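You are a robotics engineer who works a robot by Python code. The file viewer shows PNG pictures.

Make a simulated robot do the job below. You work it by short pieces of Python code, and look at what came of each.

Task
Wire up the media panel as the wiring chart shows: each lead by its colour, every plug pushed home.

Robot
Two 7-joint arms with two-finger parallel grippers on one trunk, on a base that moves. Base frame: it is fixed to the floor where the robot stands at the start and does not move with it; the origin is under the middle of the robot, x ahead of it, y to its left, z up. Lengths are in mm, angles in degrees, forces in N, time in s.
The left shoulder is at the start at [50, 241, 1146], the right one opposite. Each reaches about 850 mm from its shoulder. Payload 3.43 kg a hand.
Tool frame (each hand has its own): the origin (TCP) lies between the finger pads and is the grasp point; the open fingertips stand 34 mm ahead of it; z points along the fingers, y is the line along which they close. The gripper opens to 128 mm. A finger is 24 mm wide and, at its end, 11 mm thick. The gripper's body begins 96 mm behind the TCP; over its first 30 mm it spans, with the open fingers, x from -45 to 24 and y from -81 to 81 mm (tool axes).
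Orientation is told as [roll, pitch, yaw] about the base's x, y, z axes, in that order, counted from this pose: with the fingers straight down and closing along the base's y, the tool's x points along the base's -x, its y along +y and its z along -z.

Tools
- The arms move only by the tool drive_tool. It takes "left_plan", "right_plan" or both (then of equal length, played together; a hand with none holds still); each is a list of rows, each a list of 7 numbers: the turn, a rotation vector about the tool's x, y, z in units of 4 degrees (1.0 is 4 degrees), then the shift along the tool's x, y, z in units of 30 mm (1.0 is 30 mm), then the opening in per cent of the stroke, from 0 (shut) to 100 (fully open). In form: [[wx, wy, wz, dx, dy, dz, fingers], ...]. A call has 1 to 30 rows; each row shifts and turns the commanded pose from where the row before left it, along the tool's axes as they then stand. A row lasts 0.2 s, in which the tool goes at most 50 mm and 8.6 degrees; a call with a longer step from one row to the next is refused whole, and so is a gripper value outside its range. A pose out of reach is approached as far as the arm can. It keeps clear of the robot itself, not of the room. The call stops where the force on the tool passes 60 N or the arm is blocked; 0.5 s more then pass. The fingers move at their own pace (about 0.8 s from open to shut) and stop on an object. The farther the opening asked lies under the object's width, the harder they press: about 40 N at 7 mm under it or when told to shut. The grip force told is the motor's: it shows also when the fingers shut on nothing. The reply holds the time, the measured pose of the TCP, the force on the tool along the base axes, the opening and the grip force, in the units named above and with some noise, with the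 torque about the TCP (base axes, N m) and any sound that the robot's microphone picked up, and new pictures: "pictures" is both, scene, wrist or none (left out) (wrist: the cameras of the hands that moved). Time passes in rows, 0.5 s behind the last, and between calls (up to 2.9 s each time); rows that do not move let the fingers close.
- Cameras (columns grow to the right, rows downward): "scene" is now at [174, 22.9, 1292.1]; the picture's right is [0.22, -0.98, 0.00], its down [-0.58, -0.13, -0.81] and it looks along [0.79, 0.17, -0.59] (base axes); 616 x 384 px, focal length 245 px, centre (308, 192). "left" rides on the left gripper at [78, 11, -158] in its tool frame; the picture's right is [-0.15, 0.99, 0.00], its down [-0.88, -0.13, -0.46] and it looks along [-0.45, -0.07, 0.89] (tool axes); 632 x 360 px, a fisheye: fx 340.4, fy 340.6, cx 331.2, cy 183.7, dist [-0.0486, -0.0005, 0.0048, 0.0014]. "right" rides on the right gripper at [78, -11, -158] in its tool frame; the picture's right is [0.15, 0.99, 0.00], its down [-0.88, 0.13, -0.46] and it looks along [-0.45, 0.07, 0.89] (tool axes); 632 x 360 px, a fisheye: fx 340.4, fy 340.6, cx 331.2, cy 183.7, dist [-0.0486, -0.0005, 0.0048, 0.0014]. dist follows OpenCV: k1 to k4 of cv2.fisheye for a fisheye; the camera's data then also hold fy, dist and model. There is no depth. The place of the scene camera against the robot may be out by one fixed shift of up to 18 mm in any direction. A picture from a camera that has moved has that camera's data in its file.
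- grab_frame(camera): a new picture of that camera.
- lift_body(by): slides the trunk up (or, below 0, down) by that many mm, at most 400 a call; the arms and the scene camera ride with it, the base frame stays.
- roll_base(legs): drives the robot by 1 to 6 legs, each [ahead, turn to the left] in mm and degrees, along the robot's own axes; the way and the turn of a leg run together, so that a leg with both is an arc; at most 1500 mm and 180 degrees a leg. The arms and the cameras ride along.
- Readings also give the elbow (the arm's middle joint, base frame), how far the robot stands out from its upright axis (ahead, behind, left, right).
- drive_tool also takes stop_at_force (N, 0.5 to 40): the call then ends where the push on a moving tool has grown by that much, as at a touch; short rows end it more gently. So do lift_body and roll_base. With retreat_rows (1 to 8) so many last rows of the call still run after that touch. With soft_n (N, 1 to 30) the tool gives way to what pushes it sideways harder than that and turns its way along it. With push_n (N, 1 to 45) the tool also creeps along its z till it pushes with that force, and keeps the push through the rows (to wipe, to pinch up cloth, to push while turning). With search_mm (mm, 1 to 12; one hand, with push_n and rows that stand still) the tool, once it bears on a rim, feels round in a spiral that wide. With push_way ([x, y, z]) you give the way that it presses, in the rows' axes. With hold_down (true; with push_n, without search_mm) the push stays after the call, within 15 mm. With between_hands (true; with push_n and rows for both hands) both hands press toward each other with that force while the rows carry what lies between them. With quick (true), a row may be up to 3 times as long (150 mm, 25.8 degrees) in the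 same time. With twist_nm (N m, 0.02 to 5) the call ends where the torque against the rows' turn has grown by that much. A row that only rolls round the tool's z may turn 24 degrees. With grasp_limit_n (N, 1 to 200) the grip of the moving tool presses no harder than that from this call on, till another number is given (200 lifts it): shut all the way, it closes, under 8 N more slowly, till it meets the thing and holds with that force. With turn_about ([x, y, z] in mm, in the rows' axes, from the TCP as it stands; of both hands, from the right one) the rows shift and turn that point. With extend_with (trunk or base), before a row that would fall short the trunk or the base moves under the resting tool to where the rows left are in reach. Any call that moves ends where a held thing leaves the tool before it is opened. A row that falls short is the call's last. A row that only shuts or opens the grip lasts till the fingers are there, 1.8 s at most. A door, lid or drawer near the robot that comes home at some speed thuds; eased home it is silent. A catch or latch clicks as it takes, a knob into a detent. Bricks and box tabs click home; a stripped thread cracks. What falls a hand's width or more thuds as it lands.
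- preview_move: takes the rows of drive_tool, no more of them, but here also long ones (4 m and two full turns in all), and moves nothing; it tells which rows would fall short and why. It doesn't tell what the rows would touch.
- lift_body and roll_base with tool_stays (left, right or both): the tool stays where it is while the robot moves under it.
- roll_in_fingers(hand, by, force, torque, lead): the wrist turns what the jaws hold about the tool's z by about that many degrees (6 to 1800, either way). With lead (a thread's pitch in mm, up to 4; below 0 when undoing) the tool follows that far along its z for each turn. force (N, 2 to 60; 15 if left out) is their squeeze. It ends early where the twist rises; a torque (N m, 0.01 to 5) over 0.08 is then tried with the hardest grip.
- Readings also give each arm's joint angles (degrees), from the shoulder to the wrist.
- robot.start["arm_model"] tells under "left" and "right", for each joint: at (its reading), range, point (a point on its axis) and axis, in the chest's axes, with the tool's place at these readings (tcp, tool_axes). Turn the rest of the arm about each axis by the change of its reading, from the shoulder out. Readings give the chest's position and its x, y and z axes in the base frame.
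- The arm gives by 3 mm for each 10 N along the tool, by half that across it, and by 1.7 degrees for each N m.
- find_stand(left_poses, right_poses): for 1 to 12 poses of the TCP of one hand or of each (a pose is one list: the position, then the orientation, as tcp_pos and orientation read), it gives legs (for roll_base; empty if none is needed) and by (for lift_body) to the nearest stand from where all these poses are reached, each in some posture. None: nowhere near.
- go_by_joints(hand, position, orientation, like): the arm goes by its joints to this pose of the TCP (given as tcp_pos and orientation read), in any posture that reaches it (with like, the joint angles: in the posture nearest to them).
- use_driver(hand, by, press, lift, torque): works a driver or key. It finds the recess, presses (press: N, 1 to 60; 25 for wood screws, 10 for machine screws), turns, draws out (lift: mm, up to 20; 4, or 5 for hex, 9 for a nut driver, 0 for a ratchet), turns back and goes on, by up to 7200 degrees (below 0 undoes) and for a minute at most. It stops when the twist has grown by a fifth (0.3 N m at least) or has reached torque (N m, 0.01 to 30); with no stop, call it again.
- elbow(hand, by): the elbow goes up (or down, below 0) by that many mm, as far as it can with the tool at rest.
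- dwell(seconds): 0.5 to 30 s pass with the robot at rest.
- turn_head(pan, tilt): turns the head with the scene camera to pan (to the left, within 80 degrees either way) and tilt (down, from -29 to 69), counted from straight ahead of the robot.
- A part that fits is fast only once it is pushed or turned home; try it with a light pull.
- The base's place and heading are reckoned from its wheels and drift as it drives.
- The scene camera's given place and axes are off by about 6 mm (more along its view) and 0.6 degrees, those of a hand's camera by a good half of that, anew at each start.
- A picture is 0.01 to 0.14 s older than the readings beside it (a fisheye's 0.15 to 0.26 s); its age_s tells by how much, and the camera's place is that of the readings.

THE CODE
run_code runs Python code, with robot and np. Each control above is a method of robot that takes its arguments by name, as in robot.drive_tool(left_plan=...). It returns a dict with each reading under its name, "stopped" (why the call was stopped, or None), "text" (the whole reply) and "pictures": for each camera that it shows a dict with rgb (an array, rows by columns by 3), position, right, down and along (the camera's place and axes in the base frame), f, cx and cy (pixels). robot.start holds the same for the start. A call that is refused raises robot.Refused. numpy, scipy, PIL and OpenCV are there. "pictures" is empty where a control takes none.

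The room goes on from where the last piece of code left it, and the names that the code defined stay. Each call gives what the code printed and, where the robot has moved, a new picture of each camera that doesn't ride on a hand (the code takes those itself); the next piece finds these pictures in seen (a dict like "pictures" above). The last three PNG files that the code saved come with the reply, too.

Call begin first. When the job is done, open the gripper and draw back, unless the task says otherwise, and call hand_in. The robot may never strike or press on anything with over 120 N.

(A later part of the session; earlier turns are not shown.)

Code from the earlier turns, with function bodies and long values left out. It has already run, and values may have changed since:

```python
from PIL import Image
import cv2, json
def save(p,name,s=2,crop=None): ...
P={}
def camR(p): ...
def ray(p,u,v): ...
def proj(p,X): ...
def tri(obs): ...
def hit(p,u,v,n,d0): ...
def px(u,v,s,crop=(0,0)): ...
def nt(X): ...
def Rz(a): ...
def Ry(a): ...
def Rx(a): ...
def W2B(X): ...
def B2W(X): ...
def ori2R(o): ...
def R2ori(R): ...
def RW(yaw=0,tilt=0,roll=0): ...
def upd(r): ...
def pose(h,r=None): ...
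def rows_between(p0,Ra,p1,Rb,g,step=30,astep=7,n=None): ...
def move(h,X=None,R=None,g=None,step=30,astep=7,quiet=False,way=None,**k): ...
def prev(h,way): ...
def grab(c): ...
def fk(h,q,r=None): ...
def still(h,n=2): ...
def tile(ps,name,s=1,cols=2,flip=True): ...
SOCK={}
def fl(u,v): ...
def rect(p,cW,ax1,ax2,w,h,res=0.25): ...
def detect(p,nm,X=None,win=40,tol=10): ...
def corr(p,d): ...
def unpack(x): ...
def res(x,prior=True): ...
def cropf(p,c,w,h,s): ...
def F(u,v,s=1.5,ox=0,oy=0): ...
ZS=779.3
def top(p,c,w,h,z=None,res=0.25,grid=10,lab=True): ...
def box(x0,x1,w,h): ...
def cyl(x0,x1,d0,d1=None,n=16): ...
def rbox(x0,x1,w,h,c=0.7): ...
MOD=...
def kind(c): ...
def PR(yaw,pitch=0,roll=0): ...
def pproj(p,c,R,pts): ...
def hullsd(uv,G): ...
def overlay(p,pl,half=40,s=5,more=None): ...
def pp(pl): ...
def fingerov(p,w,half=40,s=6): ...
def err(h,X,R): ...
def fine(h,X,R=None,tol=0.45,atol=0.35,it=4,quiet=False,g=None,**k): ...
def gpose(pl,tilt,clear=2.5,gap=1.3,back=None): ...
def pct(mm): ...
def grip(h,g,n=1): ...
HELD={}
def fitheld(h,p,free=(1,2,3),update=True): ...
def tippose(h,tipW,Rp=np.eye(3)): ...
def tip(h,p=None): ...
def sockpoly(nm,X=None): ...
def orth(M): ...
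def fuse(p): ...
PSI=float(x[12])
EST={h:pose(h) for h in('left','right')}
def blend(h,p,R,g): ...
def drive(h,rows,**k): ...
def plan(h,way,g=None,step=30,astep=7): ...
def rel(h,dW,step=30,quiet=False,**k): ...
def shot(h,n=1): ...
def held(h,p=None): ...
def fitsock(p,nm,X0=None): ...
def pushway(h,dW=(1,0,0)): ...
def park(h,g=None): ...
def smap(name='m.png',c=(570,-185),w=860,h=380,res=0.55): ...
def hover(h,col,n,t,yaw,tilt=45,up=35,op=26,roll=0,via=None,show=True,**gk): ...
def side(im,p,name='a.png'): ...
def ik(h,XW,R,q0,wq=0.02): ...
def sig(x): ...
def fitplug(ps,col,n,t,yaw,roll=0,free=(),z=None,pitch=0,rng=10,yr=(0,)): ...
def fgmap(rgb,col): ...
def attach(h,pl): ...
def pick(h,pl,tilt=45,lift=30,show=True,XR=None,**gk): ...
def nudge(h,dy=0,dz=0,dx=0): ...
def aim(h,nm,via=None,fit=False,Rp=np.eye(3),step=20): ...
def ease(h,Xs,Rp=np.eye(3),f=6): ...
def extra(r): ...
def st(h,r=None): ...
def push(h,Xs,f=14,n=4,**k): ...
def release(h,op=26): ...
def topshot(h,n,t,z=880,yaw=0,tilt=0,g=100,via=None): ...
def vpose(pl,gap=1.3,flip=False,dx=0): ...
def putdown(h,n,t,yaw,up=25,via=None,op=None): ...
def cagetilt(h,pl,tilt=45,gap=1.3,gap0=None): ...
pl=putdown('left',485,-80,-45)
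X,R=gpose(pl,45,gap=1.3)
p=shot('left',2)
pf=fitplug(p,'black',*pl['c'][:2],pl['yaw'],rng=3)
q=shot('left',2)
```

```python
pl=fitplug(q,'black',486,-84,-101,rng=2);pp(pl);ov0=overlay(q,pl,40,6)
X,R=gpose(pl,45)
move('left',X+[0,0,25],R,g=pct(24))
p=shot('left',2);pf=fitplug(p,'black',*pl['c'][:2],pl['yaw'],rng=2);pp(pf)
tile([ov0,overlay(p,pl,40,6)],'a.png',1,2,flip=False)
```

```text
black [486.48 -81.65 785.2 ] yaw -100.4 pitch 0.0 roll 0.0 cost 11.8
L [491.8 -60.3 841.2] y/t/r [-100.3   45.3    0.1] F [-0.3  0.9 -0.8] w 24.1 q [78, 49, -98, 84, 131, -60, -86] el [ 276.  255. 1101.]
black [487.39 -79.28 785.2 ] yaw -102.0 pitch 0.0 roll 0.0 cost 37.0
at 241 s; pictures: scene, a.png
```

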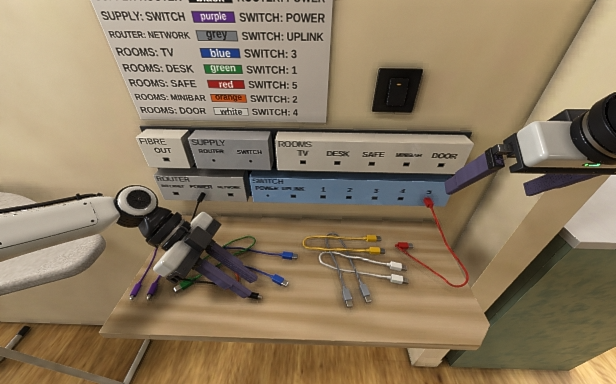

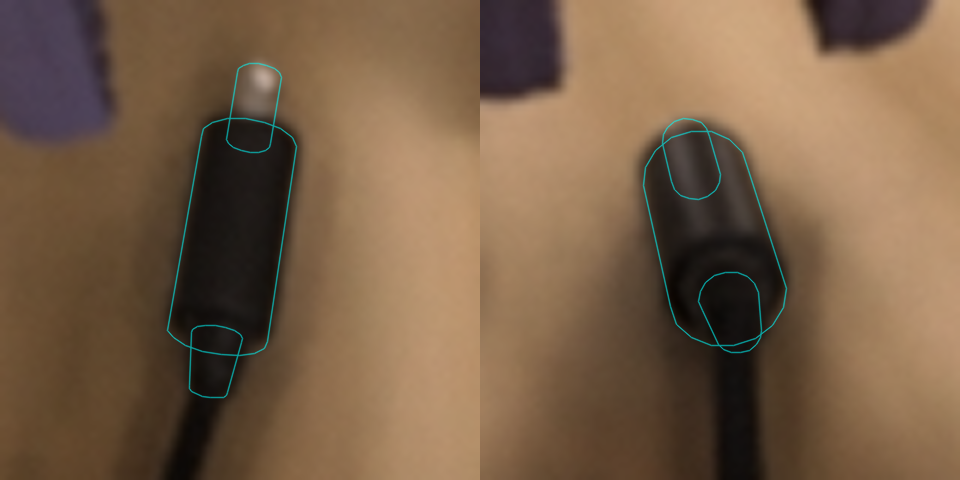

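```python
pl['c']+=pl['R'][:,0]*0.8
p1=pick('left',pl,gap=1.0); import shutil; shutil.copy('a.png','b.png')
if p1:
    nudge('left',0,0.8)
    Xs,p3=aim('left','SROUTER',via=[([500,-60,900],RW(-85,45)),([540,-20,990],RW(-35,45))])
```

```text
at [-0.38  0.61 -0.69]
L [490.1 -59.4 812.3] y/t/r [-101.    44.7   -0.2] F [0.5 1.  0.2] w 11.4 q [74, 47, -98, 82, 130, -59, -88] el [ 282.  248. 1083.]
width 11.4 ct [ 3.58  0.   35.57]
L [ 610.4   22.8 1030.3] y/t/r [ 0.2 45.1 -0.1] F [-0.5 -0.5 -0.6] w 11.4 q [111, 51, -106, 112, 61, -64, 69] el [ 266.  263. 1218.]
socket off [0.   0.75 0.16] q 36
at 252 s; pictures: scene, b.png, a.png
```

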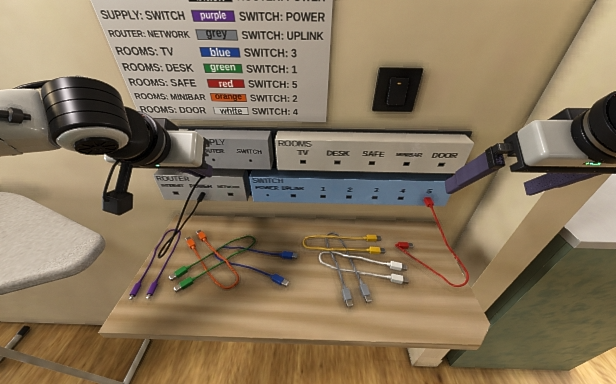

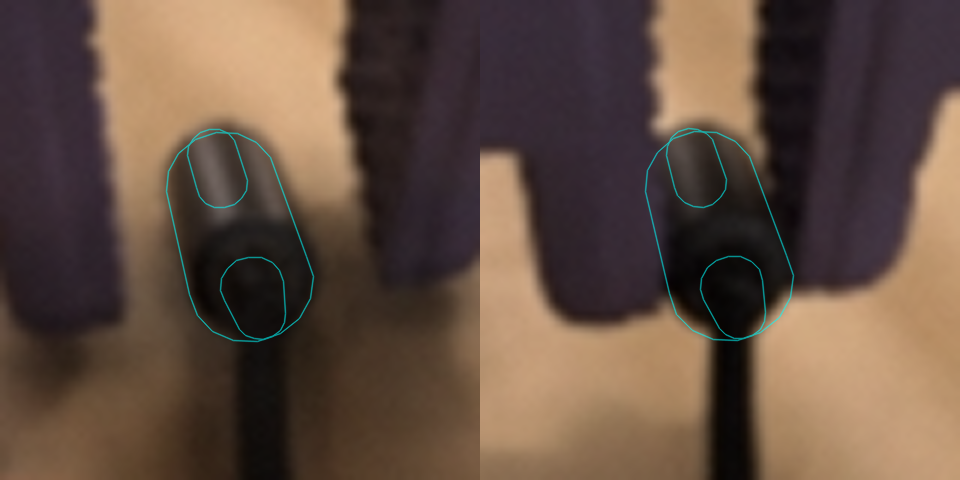

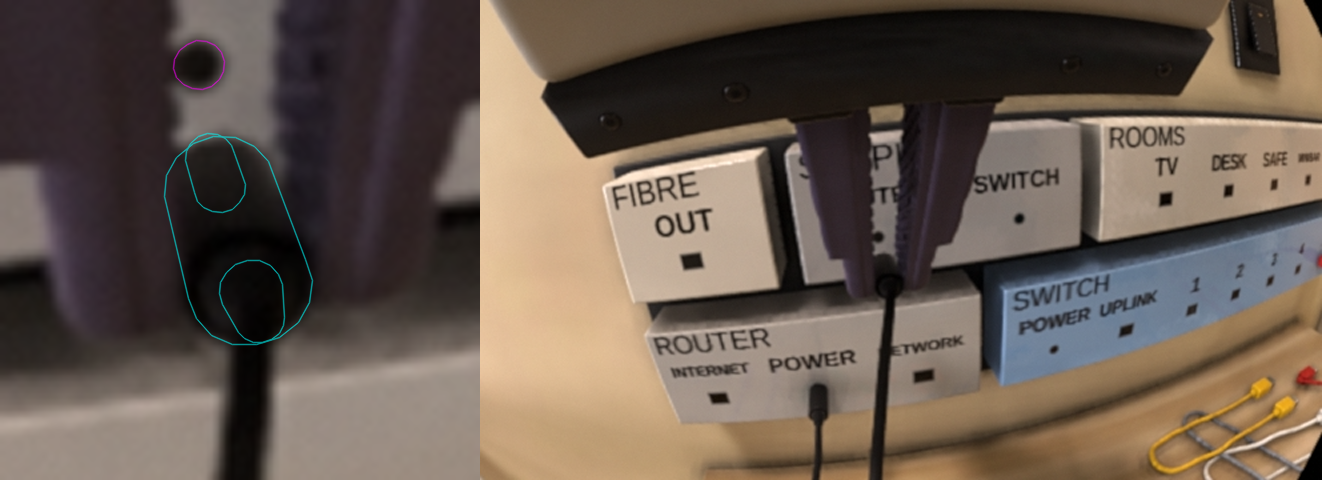

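```python
def seat(h,Xs,mind=None):
    m=MOD[kind(HELD[h]['col'])]; L=m['tip']-m['hl']; p=ease(h,Xs); d=(tip(h)-Xs)[0]
    if d<(mind if mind is not None else L-7.7):
        print('not in'); side(overlay(p,held(h,p),40,6,[sockpoly(nm_,Xs) for nm_ in [min(SOCK,key=lambda k:np.linalg.norm(SOCK[k]-Xs))]]),p); return False
    r=push(h,Xs,16); snap='snap' in r['text']
    r=push(h,Xs,16,3); snap|='snap' in r['text']
    return snap
ok=seat('left',Xs);print(ok)
if ok:
    release('left');park('left',g=100)
    robot.dwell(seconds=1);smap()
```

```text
before [-3.72  0.34 -0.14]
  >> stopped in row 11 (left hand): the force on the tool changed by as muc
L [ 645.6   22.  1031.1] y/t/r [-0.2 44.7  0. ] F [-0.6 -0.2 -0.9] w 11.4 q [110, 46, -107, 103, 63, -60, 64] el [ 281.  246. 1222.]
depth [ 3.24  1.37 -0.1 ]
  >> heard: snap
push 16 depth [ 8.06 -1.05 -0.62] F [-7.58  0.35  1.  ] w 11.4
push 16 depth [ 8.09 -1.02 -0.73] F [-14.98   1.17   1.1 ] w 11.4
True
at 266 s; pictures: scene, m.png
```

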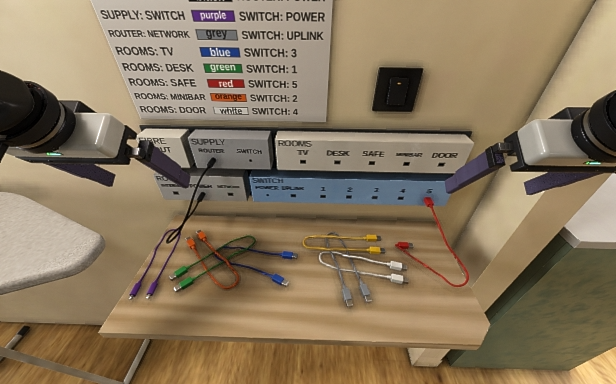

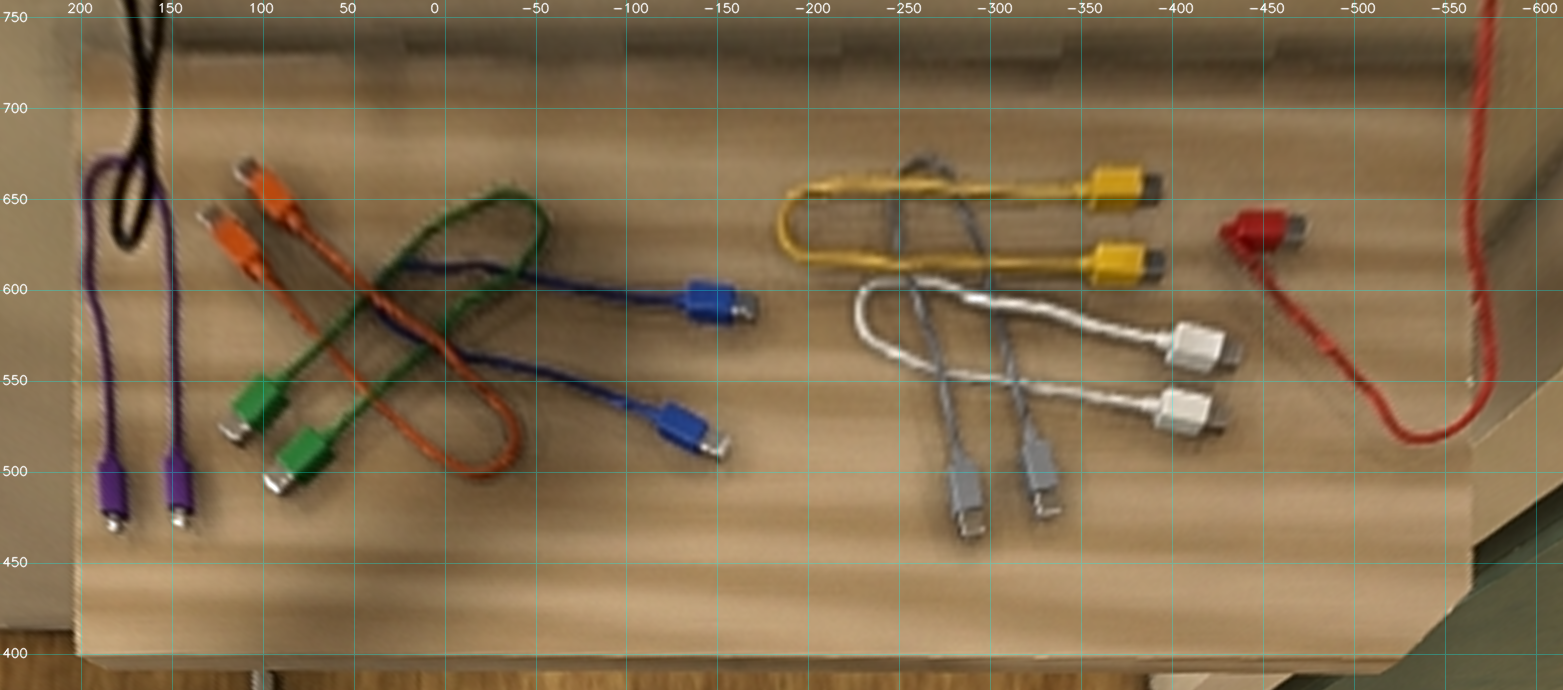

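```python
move('left',way=[([520,-100,1000],RW(0,25)),([610,-185,850],RW(0,15))],g=pct(22))
q=shot('left',2)
side(top(q,(635,-200),110,90,z=ZS+2,res=.18),q)
```

```text
L [ 609.4 -182.   850.4] y/t/r [-0.3 15.   0. ] F [-0.3  0.6  1. ] w 22.3 q [91, 7, -106, 68, 83, -68, 63] el [ 381.   55. 1148.]
at 270 s; pictures: scene, a.png
```

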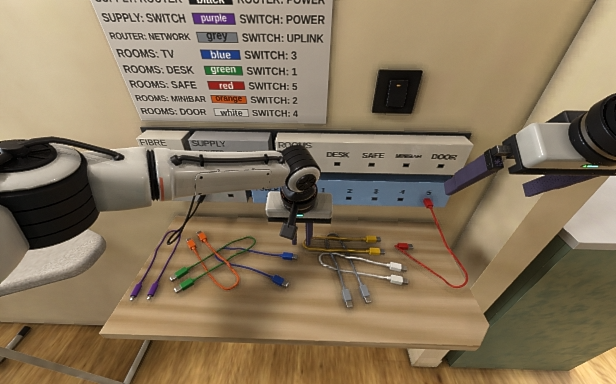

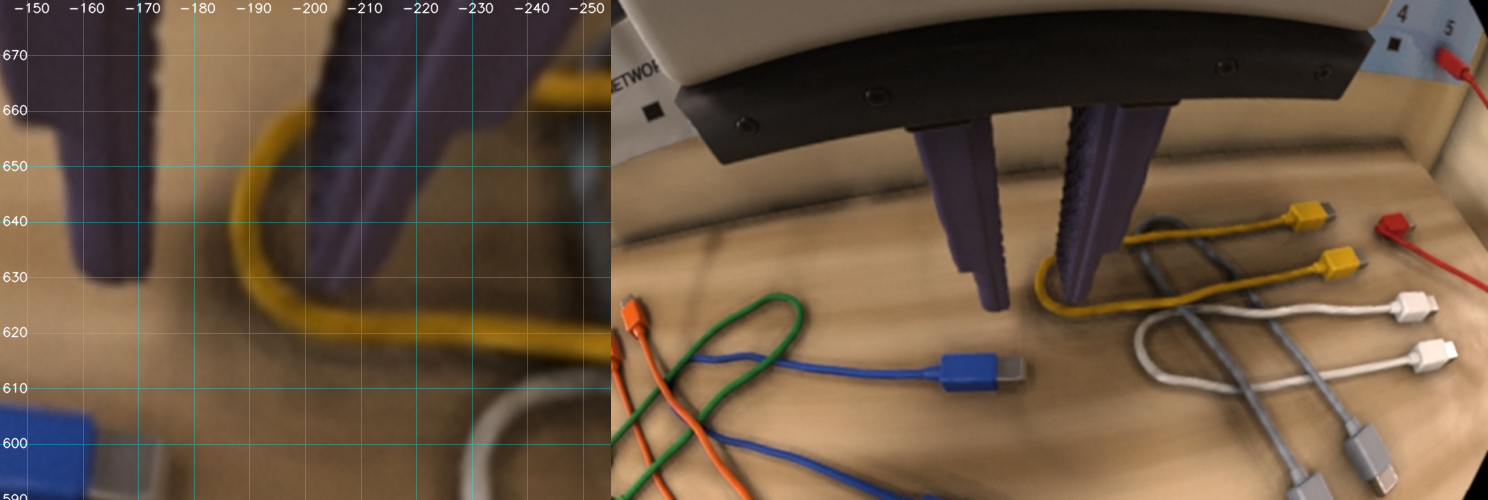

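```python
move('left',[635,-189,835],RW(0,15),g=pct(18),quiet=True)
move('left',[635,-189,816.3],RW(0,15),step=3,stop_at_force=4)
grip('left',0,2);st('left')
move('left',[633,-196,875],step=10)
q=shot('left')
side(cropf(q,(305,210),100,100,4),q)
```

```text
L [ 634.8 -189.7  817.4] y/t/r [-0.3 15.   0.1] F [0.5 0.2 0. ] w 18.7 q [86, 2, -105, 56, 83, -67, 56] el [ 381.   27. 1118.]
L [ 634.7 -189.8  817.4] y/t/r [ 0.1 14.8  0.1] F [-0.6 -0.4  0.8] w 3.2 q [86, 2, -105, 56, 83, -67, 56] el [ 381.   26. 1120.]
L [ 634.  -196.2  876.2] y/t/r [ 0.1 14.7  0.1] F [ 0.7 -0.2 -0.2] w 3.2 q [93, 3, -103, 59, 87, -72, 57] el [ 379.   29. 1153.]
at 276 s; pictures: scene, a.png
```

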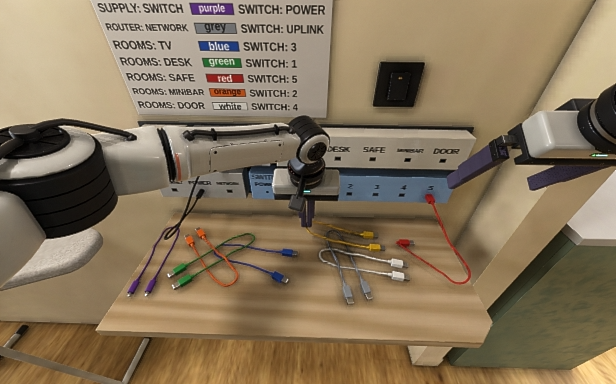

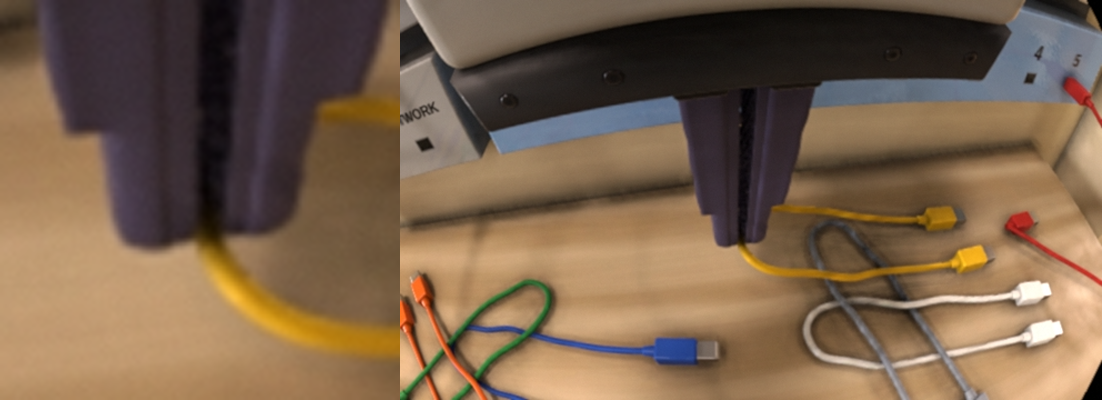

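```python
move('left',way=[([622,-228,940],RW(0,15)),([598,-275,1000],RW(0,17)),([570,-295,1065],RW(0,20))],step=12)
q=shot('left',3)
save(grab('scene'),'a.png',3,crop=(220,120,520,340))
```

```text
L [ 568.9 -294.9 1064.5] y/t/r [-0.2 20.  -0.2] F [-0.4 -0.2 -0.5] w 2.5 q [111, -8, -93, 61, 93, -87, 67] el [ 359.  -26. 1254.]
at 281 s; pictures: scene, a.png
```

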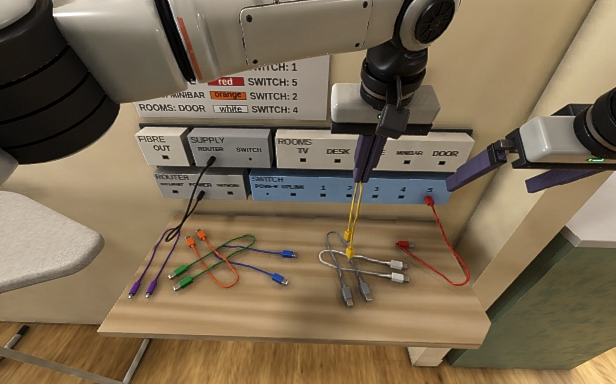

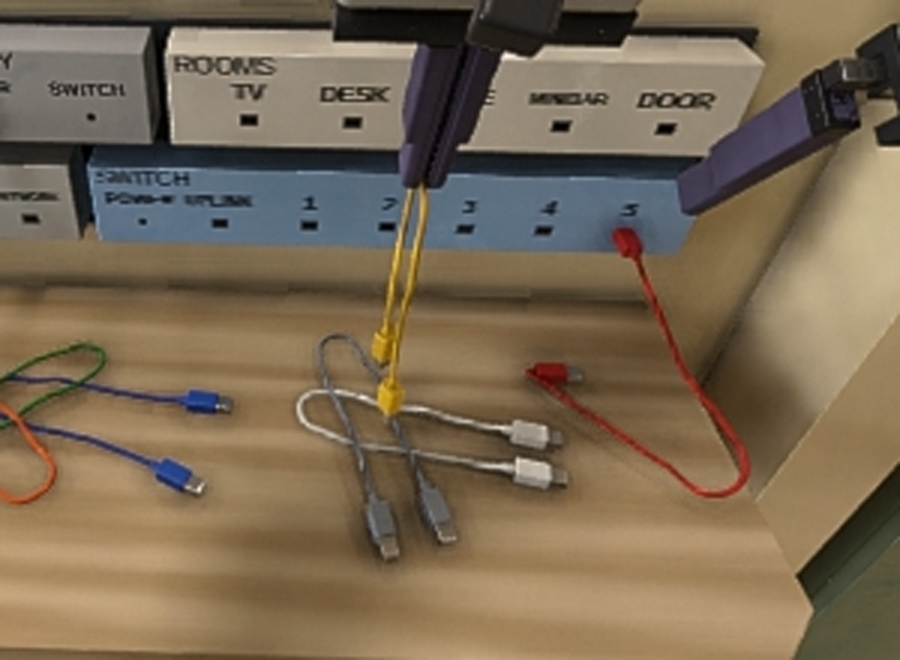

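```python
move('left',way=[([500,-200,1072],RW(0,15)),([462,-95,1072],RW(0,10))],step=10)
robot.dwell(seconds=2)
move('left',[462,-95,1040],step=6)
q=shot('left',3);sc=grab('scene')
side(cv2.resize(sc['rgb'][200:350,170:350],None,fx=3,fy=3,interpolation=cv2.INTER_CUBIC),q)
```

```text
L [ 461.3  -94.3 1071.8] y/t/r [ 0.2 10.3  0. ] F [-0.5 -0.2  0.2] w 2.5 q [114, 32, -89, 106, 103, -94, 72] el [ 316.  183. 1255.]
L [ 461.7  -94.8 1041. ] y/t/r [ 0.2 10.3  0. ] F [ 0.6 -0.4  0. ] w 2.5 q [112, 33, -92, 108, 101, -91, 74] el [ 321.  188. 1245.]
at 291 s; pictures: scene, a.png
```

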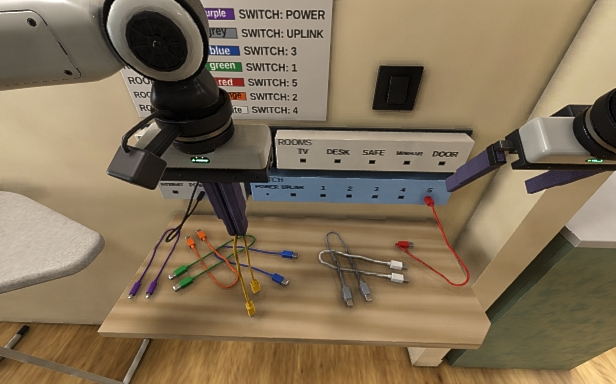

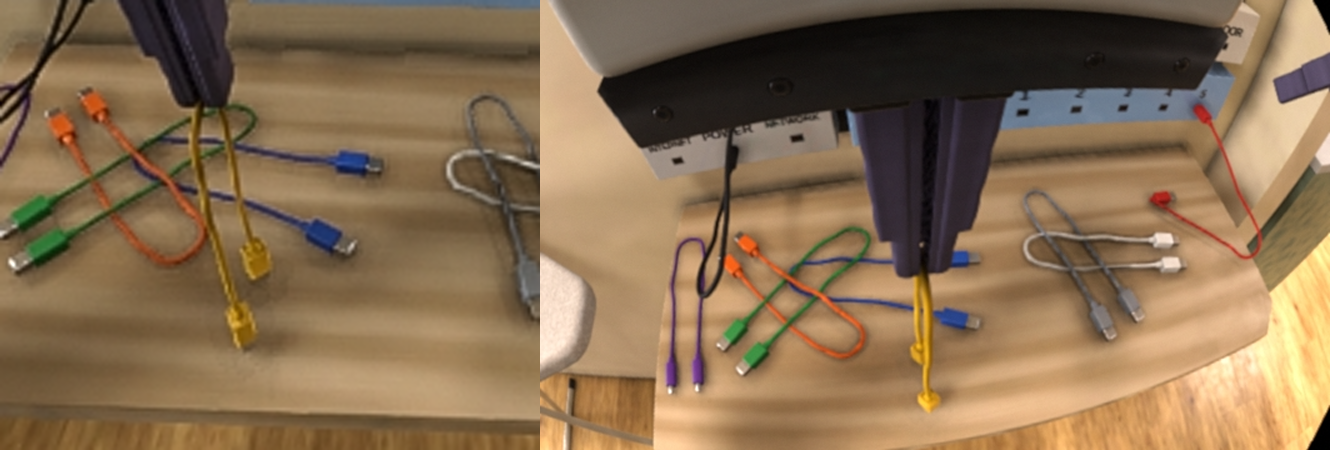

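```python
Xa,e=tri([(sc,170+240/3,200+325/3),(q,*F(928,401,1.25,540))]);print(B2W(Xa),e)
Xb,e=tri([(sc,170+255/3,200+258/3),(q,*F(917,353,1.25,540))]);print(B2W(Xb),e)
print('board',*[ (B2W(a),b) for a,b in [tri([(sc,104,243),(q,*F(596,305,1.25,540))])]])
n_=462+np.clip(457-(B2W(Xa)[0]+B2W(Xb)[0])/2,-10,12);print(n_)
R=RW(0,10)
move('left',way=[([n_,-60,1015],R),([n_,10,975],R),([n_,70,915],R),([n_,108,850],R),([n_,116,819],R)],step=6,stop_at_force=5)
save(grab('scene'),'a.png',4,crop=(100,220,330,350))
```

```text
[434.2  -93.06 825.28] [0.9 0.9]
[481.44 -91.64 822.15] [0.67 0.67]
board (array([511.26, 196.58, 912.37]), array([3.73, 3.73]))
461.17791474793137
L [461.9 116.6 819.9] y/t/r [-0.3  9.8  0. ] F [0.2 0.8 0.4] w 2.5 q [91, 66, -108, 113, 76, -67, 48] el [ 207.  308. 1138.]
at 304 s; pictures: scene, a.png
```

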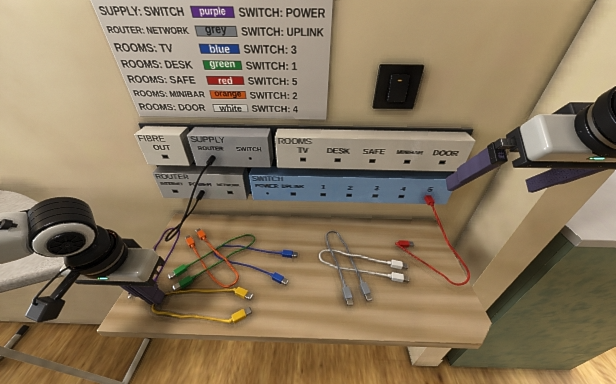

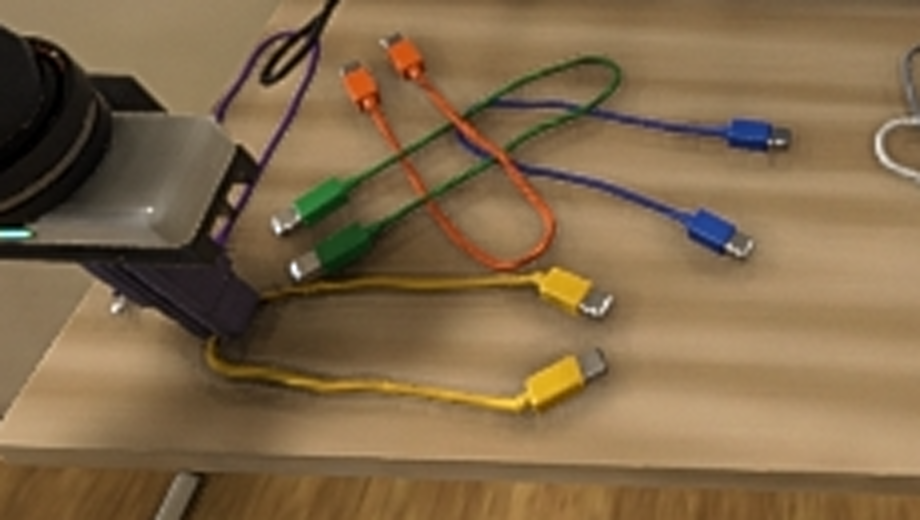

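```python
grip('left',pct(14))
rel('left',[0,0,40],step=8,quiet=True,stop_at_force=5)
move('left',[450,40,1020],RW(20,10),g=100)
qb=shot('left',2)
move('left',[440,-50,870],RW(0,0))
q=shot('left',2)
s_=P['s2']
ims=[]
for z in (860,885,910):
    a=top(qb,(530,250),200,240,z=z,res=.5,grid=20);b=top(s_,(530,250),200,240,z=z,res=.5,grid=0)
    ims.append((a*.5+b*.5).astype(np.uint8))
tile(ims,'b.png',1,3,flip=False)
side(top(q,(460,-65),110,90,z=ZS+12,res=.18),q)
```

```text
L [ 448.9   40.2 1021. ] y/t/r [20.3 10.2  0.1] F [ 0.6  0.3 -0.8] w 127.7 q [112, 55, -95, 117, 97, -94, 80] el [ 244.  274. 1216.]
L [441.  -51.3 871. ] y/t/r [ 0.  -0.1 -0.2] F [-0.8  0.2  0.3] w 127.7 q [94, 40, -101, 111, 89, -80, 69] el [ 316.  218. 1159.]
at 312 s; pictures: scene, b.png, a.png
```

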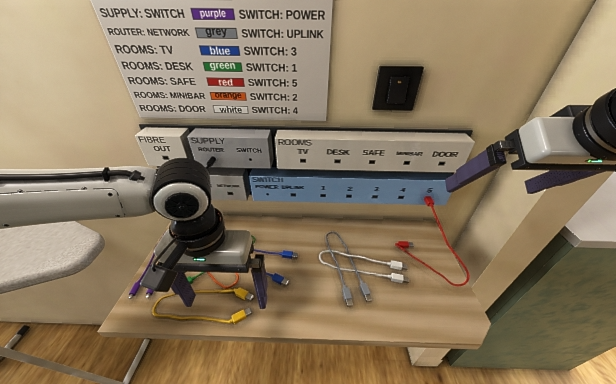

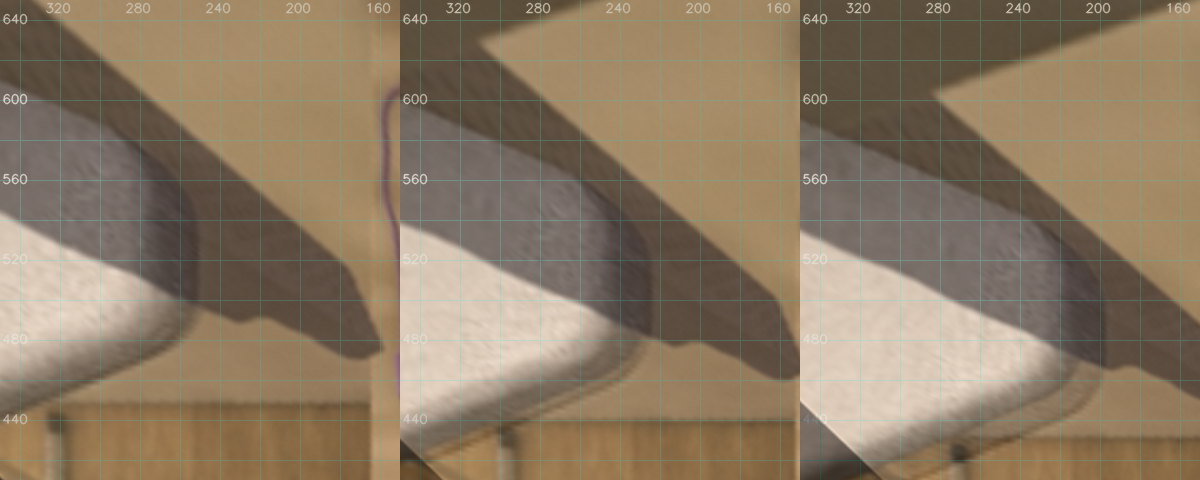

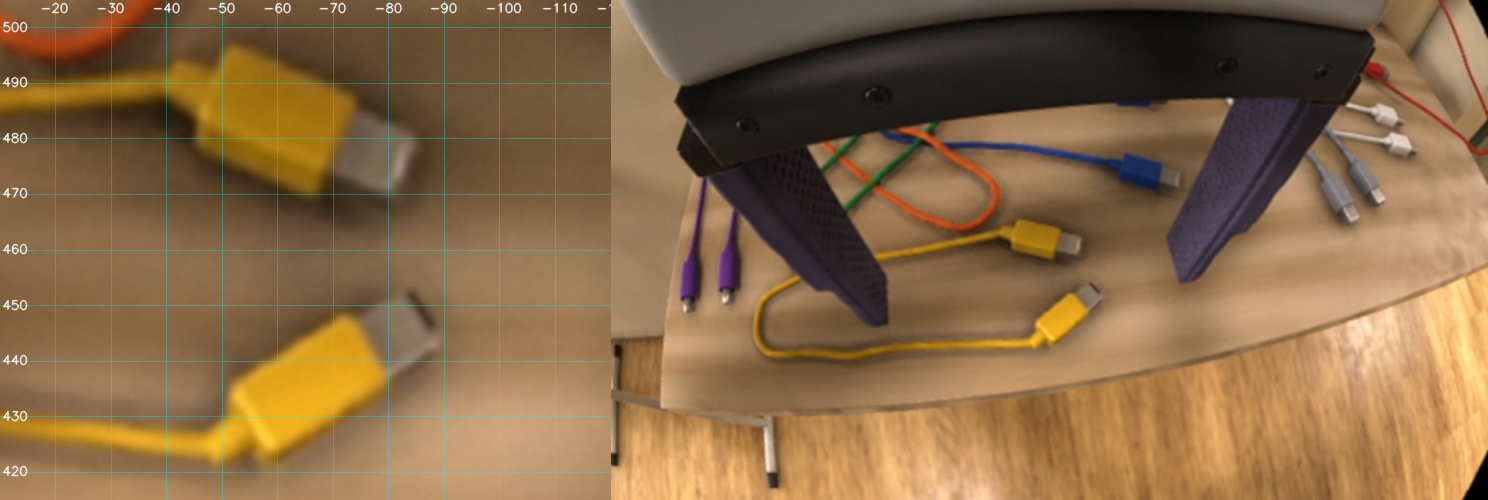

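```python
ims=[]
for n,t,y in [(485,-61,-112),(436,-66,-58)]:
    for ro in (0,90):
        pl=fitplug(q,'yellow',n,t,y,roll=ro,rng=3);pp(pl);ims.append(overlay(q,pl,35,6))
tile(ims,'a.png',1,4,flip=False)
```

```text
yellow [485.74 -59.5  785.4 ] yaw -109.5 pitch 0.0 roll 0.0 cost 39.0
yellow [485.2  -59.32 786.4 ] yaw -109.8 pitch 0.0 roll 90.0 cost 38.9
yellow [436.3  -65.55 785.4 ] yaw -59.4 pitch 0.0 roll 0.0 cost 29.1
yellow [435.71 -65.31 786.4 ] yaw -60.3 pitch 0.0 roll 90.0 cost 32.5
at 312 s; pictures: a.png
```

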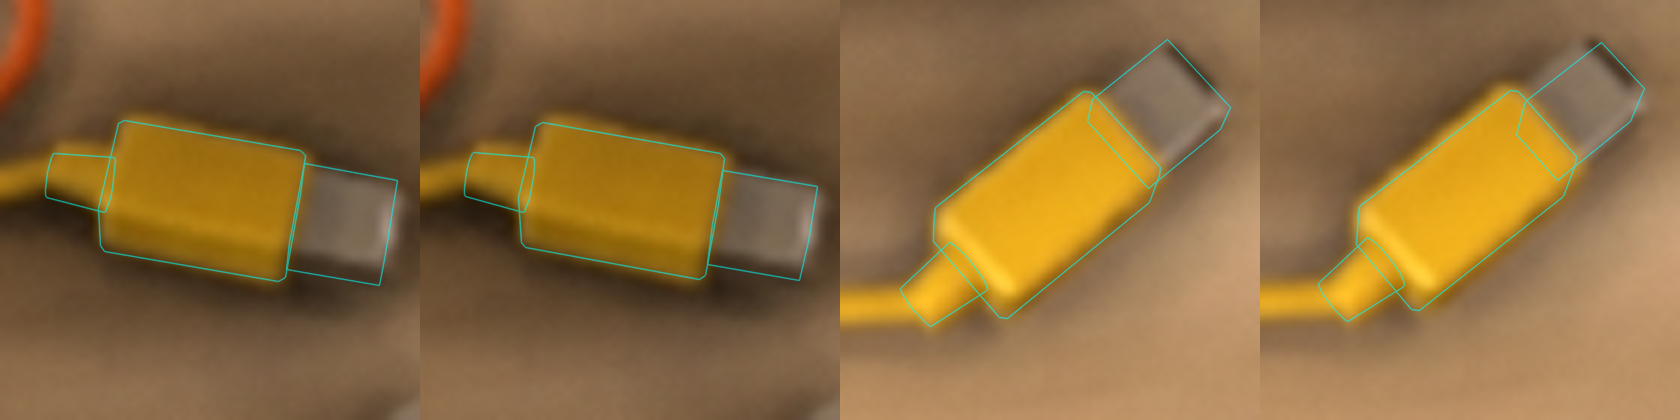

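```python
def take(h,pl,op=24,via=None,tilt=45,**gk):
    "hover at the lean, check, grip"
    X,R=gpose(pl,tilt,**gk)
    r=move(h,way=(via or [])+[(X+[0,0,25],R)],g=pct(op),quiet=True)
    if r['stopped'] or np.linalg.norm(B2W(pose(h)[0])-X-[0,0,25])>5: st(h); print('!! hover not reached'); return None
    p=shot(h,1); pf=fitplug(p,pl['col'],*pl['c'][:2],pl['yaw'],rng=2,roll=pl.get('roll',0))
    d=Rz(-pl['yaw'])@(pf['c']-pl['c']); print('hover view: off',d,'yaw',round(pf['yaw']-pl['yaw'],1))
    if abs(d[1])>2.5 or abs(d[0])>5 or abs(pf['yaw']-pl['yaw'])>8:
        side(overlay(p,pl,50,5),p,'b.png'); print('!! differs'); return None
    pl=dict(pl); pl['c']=pl['c']+Rz(pl['yaw'])@(d*[.25,.6,0])
    p1=pick(h,pl,tilt,show=False,**gk)
    if p1 is None: return None
    if pl['col'] not in('black',): fitheld(h,p1,free=(1,2))
    tile([overlay(p,pl,40,5),overlay(p1,held(h,p1),40,5)],'b.png',1,2,flip=False); return p1
pl=fitplug(q,'yellow',436,-66,-59,rng=0)
p1=take('left',pl)
if p1: Xs,p3=aim('left','INTERNET',via=[([450,-20,880],RW(-45,45)),([500,70,925],RW(-15,45)),([560,135,932],RW(0,45))])
```

```text
hover view: off [0.93 0.84 0.  ] yaw -10.5
!! differs
at 315 s; pictures: scene, b.png
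```

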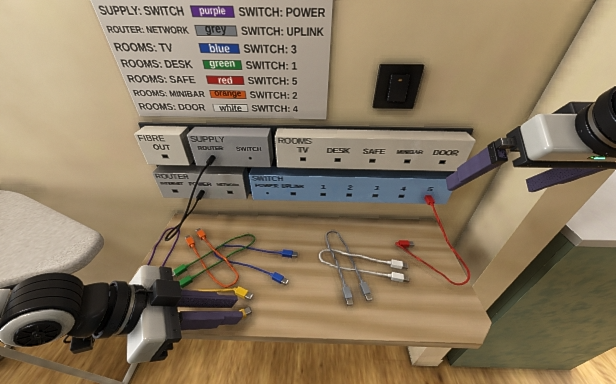

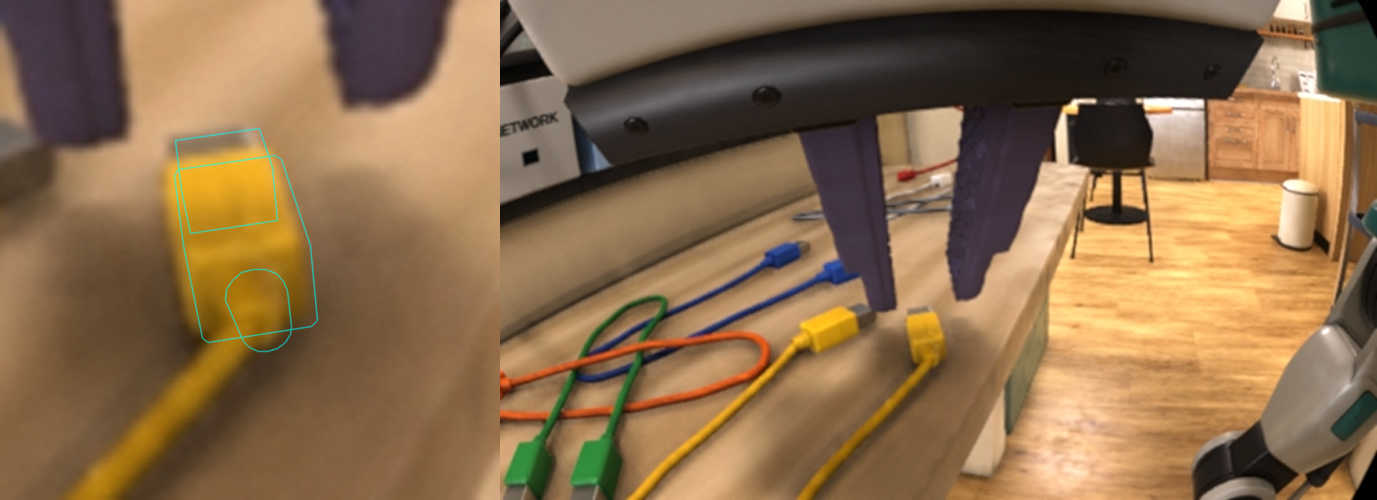

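```python
def take(h,pl,op=24,via=None,tilt=45,**gk):
    X,R=gpose(pl,tilt,**gk)
    r=move(h,way=(via or [])+[(X+[0,0,25],R)],g=pct(op),quiet=True)
    if r['stopped'] or np.linalg.norm(B2W(pose(h)[0])-X-[0,0,25])>5: st(h); print('!! hover not reached'); return None
    p=shot(h,1); pf=fitplug(p,pl['col'],*pl['c'][:2],pl['yaw'],rng=2,roll=pl.get('roll',0))
    d=Rz(-pl['yaw'])@(pf['c']-pl['c']); print('hover view: off',d,'yaw',round(pf['yaw']-pl['yaw'],1))
    if abs(d[1])>2.5 or abs(d[0])>5.5 or abs(pf['yaw']-pl['yaw'])>15:
        side(overlay(p,pl,50,5),p,'b.png'); print('!! differs'); return None
    pl=dict(pl); pl['c']=pl['c']+Rz(pl['yaw'])@(d*[.25,.6,0])
    p1=pick(h,pl,tilt,show=False,**gk)
    if p1 is None: return None
    if pl['col'] not in('black',): fitheld(h,p1,free=(1,2))
    tile([overlay(p,pl,40,5),overlay(p1,held(h,p1),40,5)],'b.png',1,2,flip=False); return p1
p1=take('left',pl)
if p1: Xs,p3=aim('left','INTERNET',via=[([450,-20,880],RW(-45,45)),([500,70,925],RW(-15,45)),([560,135,932],RW(0,45))])
```

```text
hover view: off [0.48 1.03 0.  ] yaw -10.0
at [-0.96 -0.58  0.13]
L [423.6 -47.  814.4] y/t/r [-59.1  44.8   0.1] F [ 0.8 -0.1 -0.4] w 13.8 q [80, 70, -114, 124, 68, -21, -2] el [ 185.  315. 1113.]
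width 13.8 ct [ 4.26  0.   36.2 ]
held fit d [0.   0.5  0.03 0.  ]
L [610.  141.4 933.9] y/t/r [-0.  45.  -0.1] F [-0.6  0.6 -0.5] w 13.8 q [89, 68, -97, 108, 52, -50, 54] el [ 198.  314. 1138.]
socket off [ 0.   -0.18 -0.07] q 34
at 325 s; pictures: scene, b.png, a.png
```

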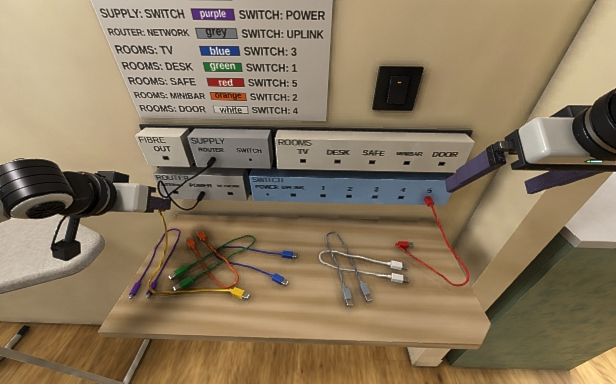

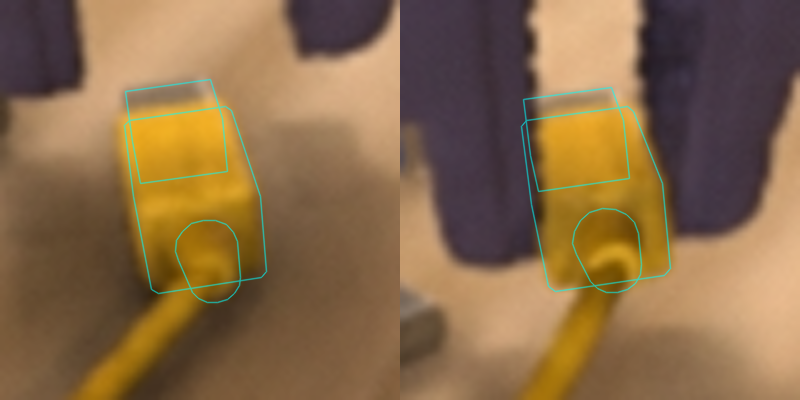

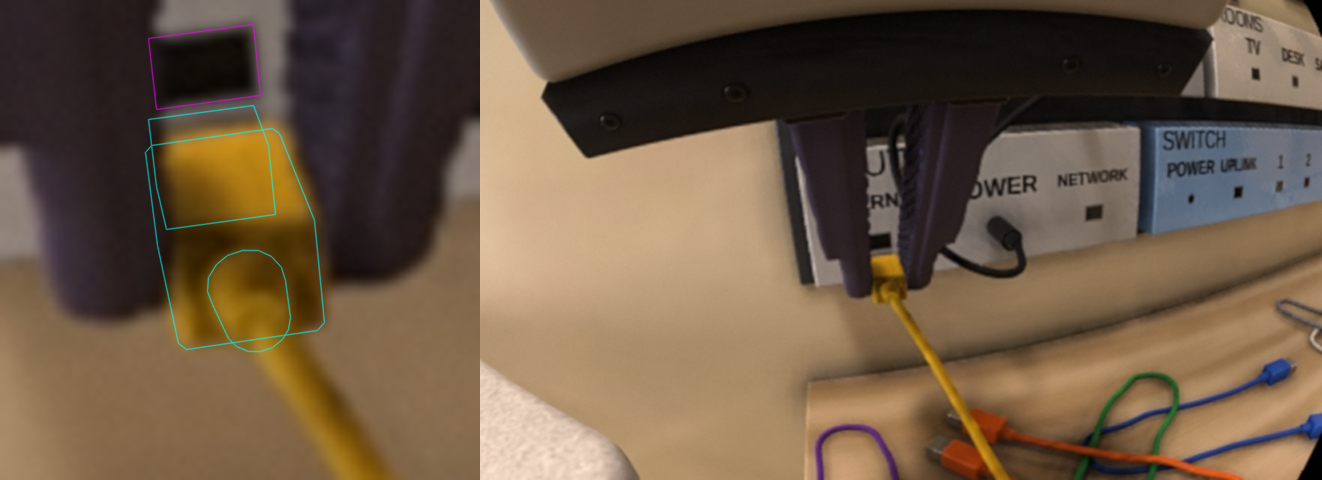

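```python
move('left',way=[([520,142,934],None),([440,150,930],None)],step=10)
q=shot('left',3);sc=grab('scene')
side(cv2.resize(sc['rgb'][140:320,80:280],None,fx=2.5,fy=2.5,interpolation=cv2.INTER_CUBIC),q)
```

```text
L [440.1 153.7 931.1] y/t/r [ 0.1 44.6 -0.1] F [ 0.1 -0.  -0.2] w 13.8 q [84, 98, -95, 141, 45, -52, 57] el [  39.  338. 1140.]
at 330 s; pictures: scene, a.png
```

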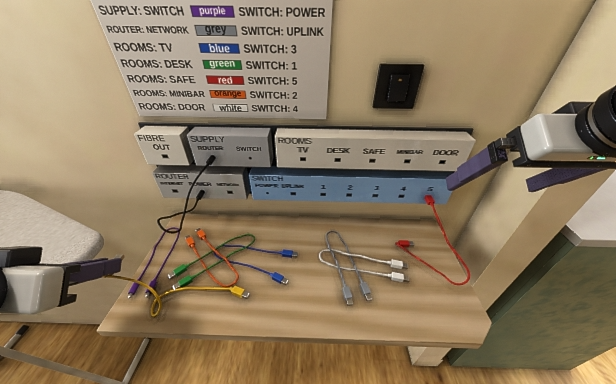

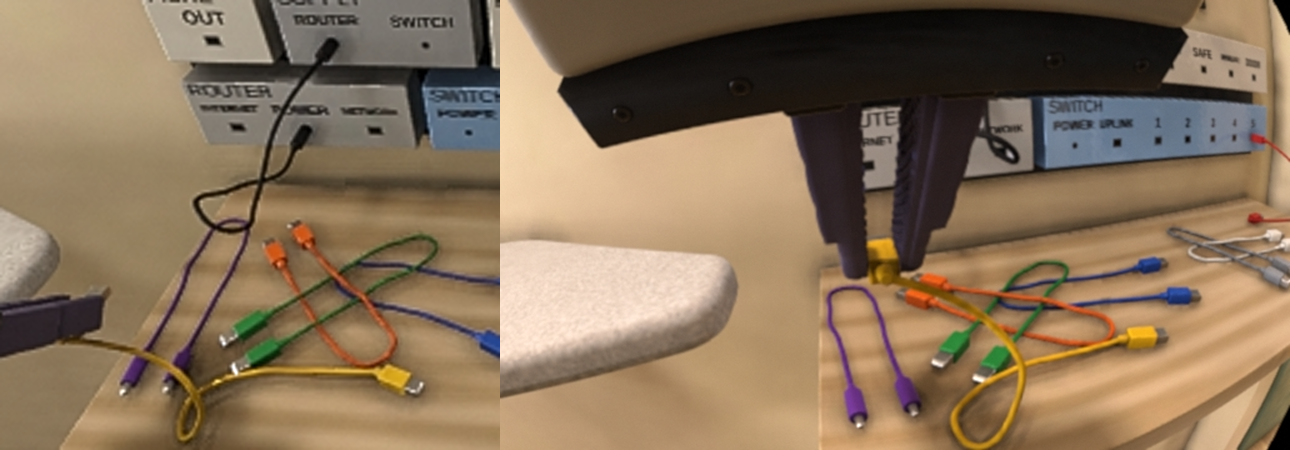

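```python
print(B2W(hit(sc,158,221,[0,0,1],920)),B2W(hit(sc,158,221,[0,0,1],880)))
Xs,p3=aim('left','INTERNET',via=[([470,172,934],RW(0,45)),([585,170,934],RW(0,45))],step=12)
```

```text
[564.86 116.62 920.  ] [604.39 152.35 880.  ]
L [608.9 142.4 933.2] y/t/r [ 0.3 44.9  0.4] F [-0.2  0.2  0.7] w 13.8 q [87, 68, -95, 108, 52, -51, 53] el [ 198.  310. 1135.]
socket off [ 0.   -0.11  0.18] q 40
at 335 s; pictures: scene, a.png
```

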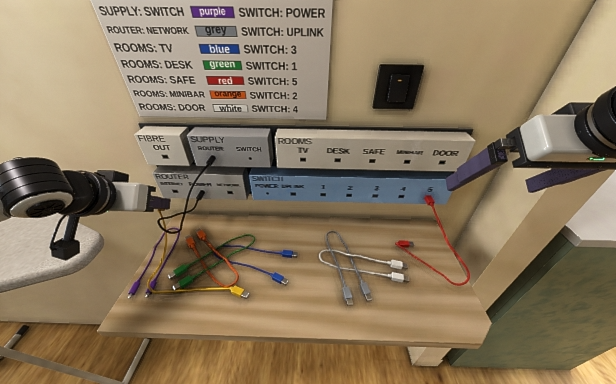

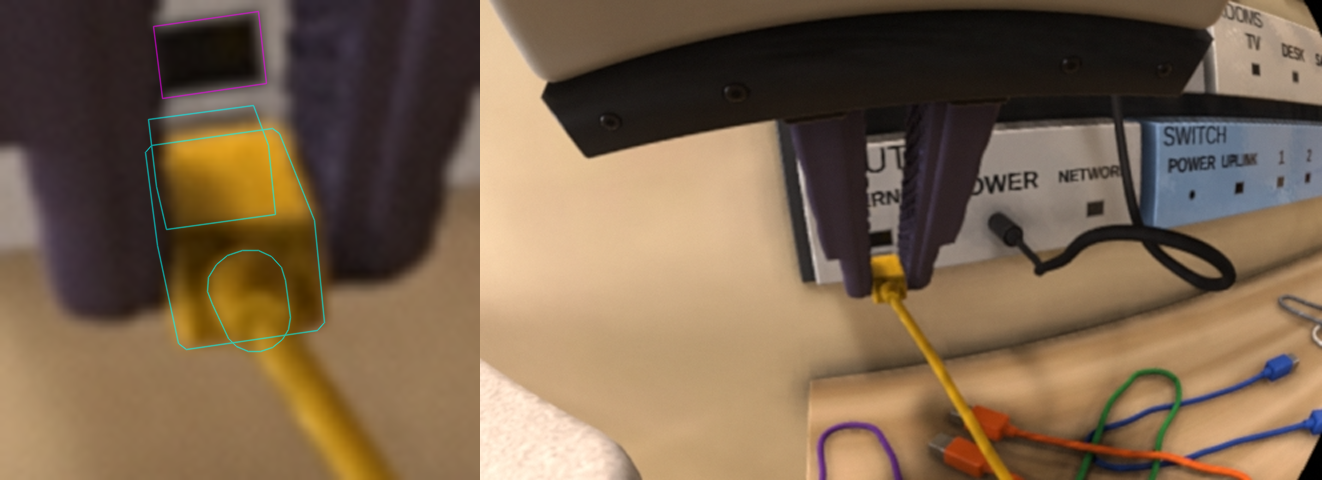

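```python
ok=seat('left',Xs);print(ok)
if ok:
    release('left')
    move('left',way=[([520,165,1010],None),([450,60,1010],RW(-20,20)),([470,-50,880],RW(-60,5))],g=pct(80))
    q=shot('left',2)
    side(top(q,(480,-55),110,90,z=ZS+12,res=.2),q)
```

```text
before [-4.41 -0.23 -0.7 ]
  >> stopped in row 15 (left hand): the force on the tool changed by as muc
L [646.5 140.3 933.1] y/t/r [ 0.2 44.5 -0.1] F [-0.6  2.4  1. ] w 13.8 q [87, 62, -94, 99, 56, -50, 49] el [ 227.  299. 1131.]
depth [6.61 1.07 0.17]
  >> heard: snap
push 16 depth [11.71  0.6  -1.18] F [-8.83  3.51  1.5 ] w 13.8
push 16 depth [11.78  1.2  -0.07] F [-13.3    3.31   2.1 ] w 13.8
True
L [469.8 -51.8 878.8] y/t/r [-59.7   5.   -0.2] F [ 0.1 -0.3 -0.5] w 79.9 q [89, 42, -94, 107, 87, -81, 4] el [ 310.  224. 1135.]
at 352 s; pictures: scene, a.png
```

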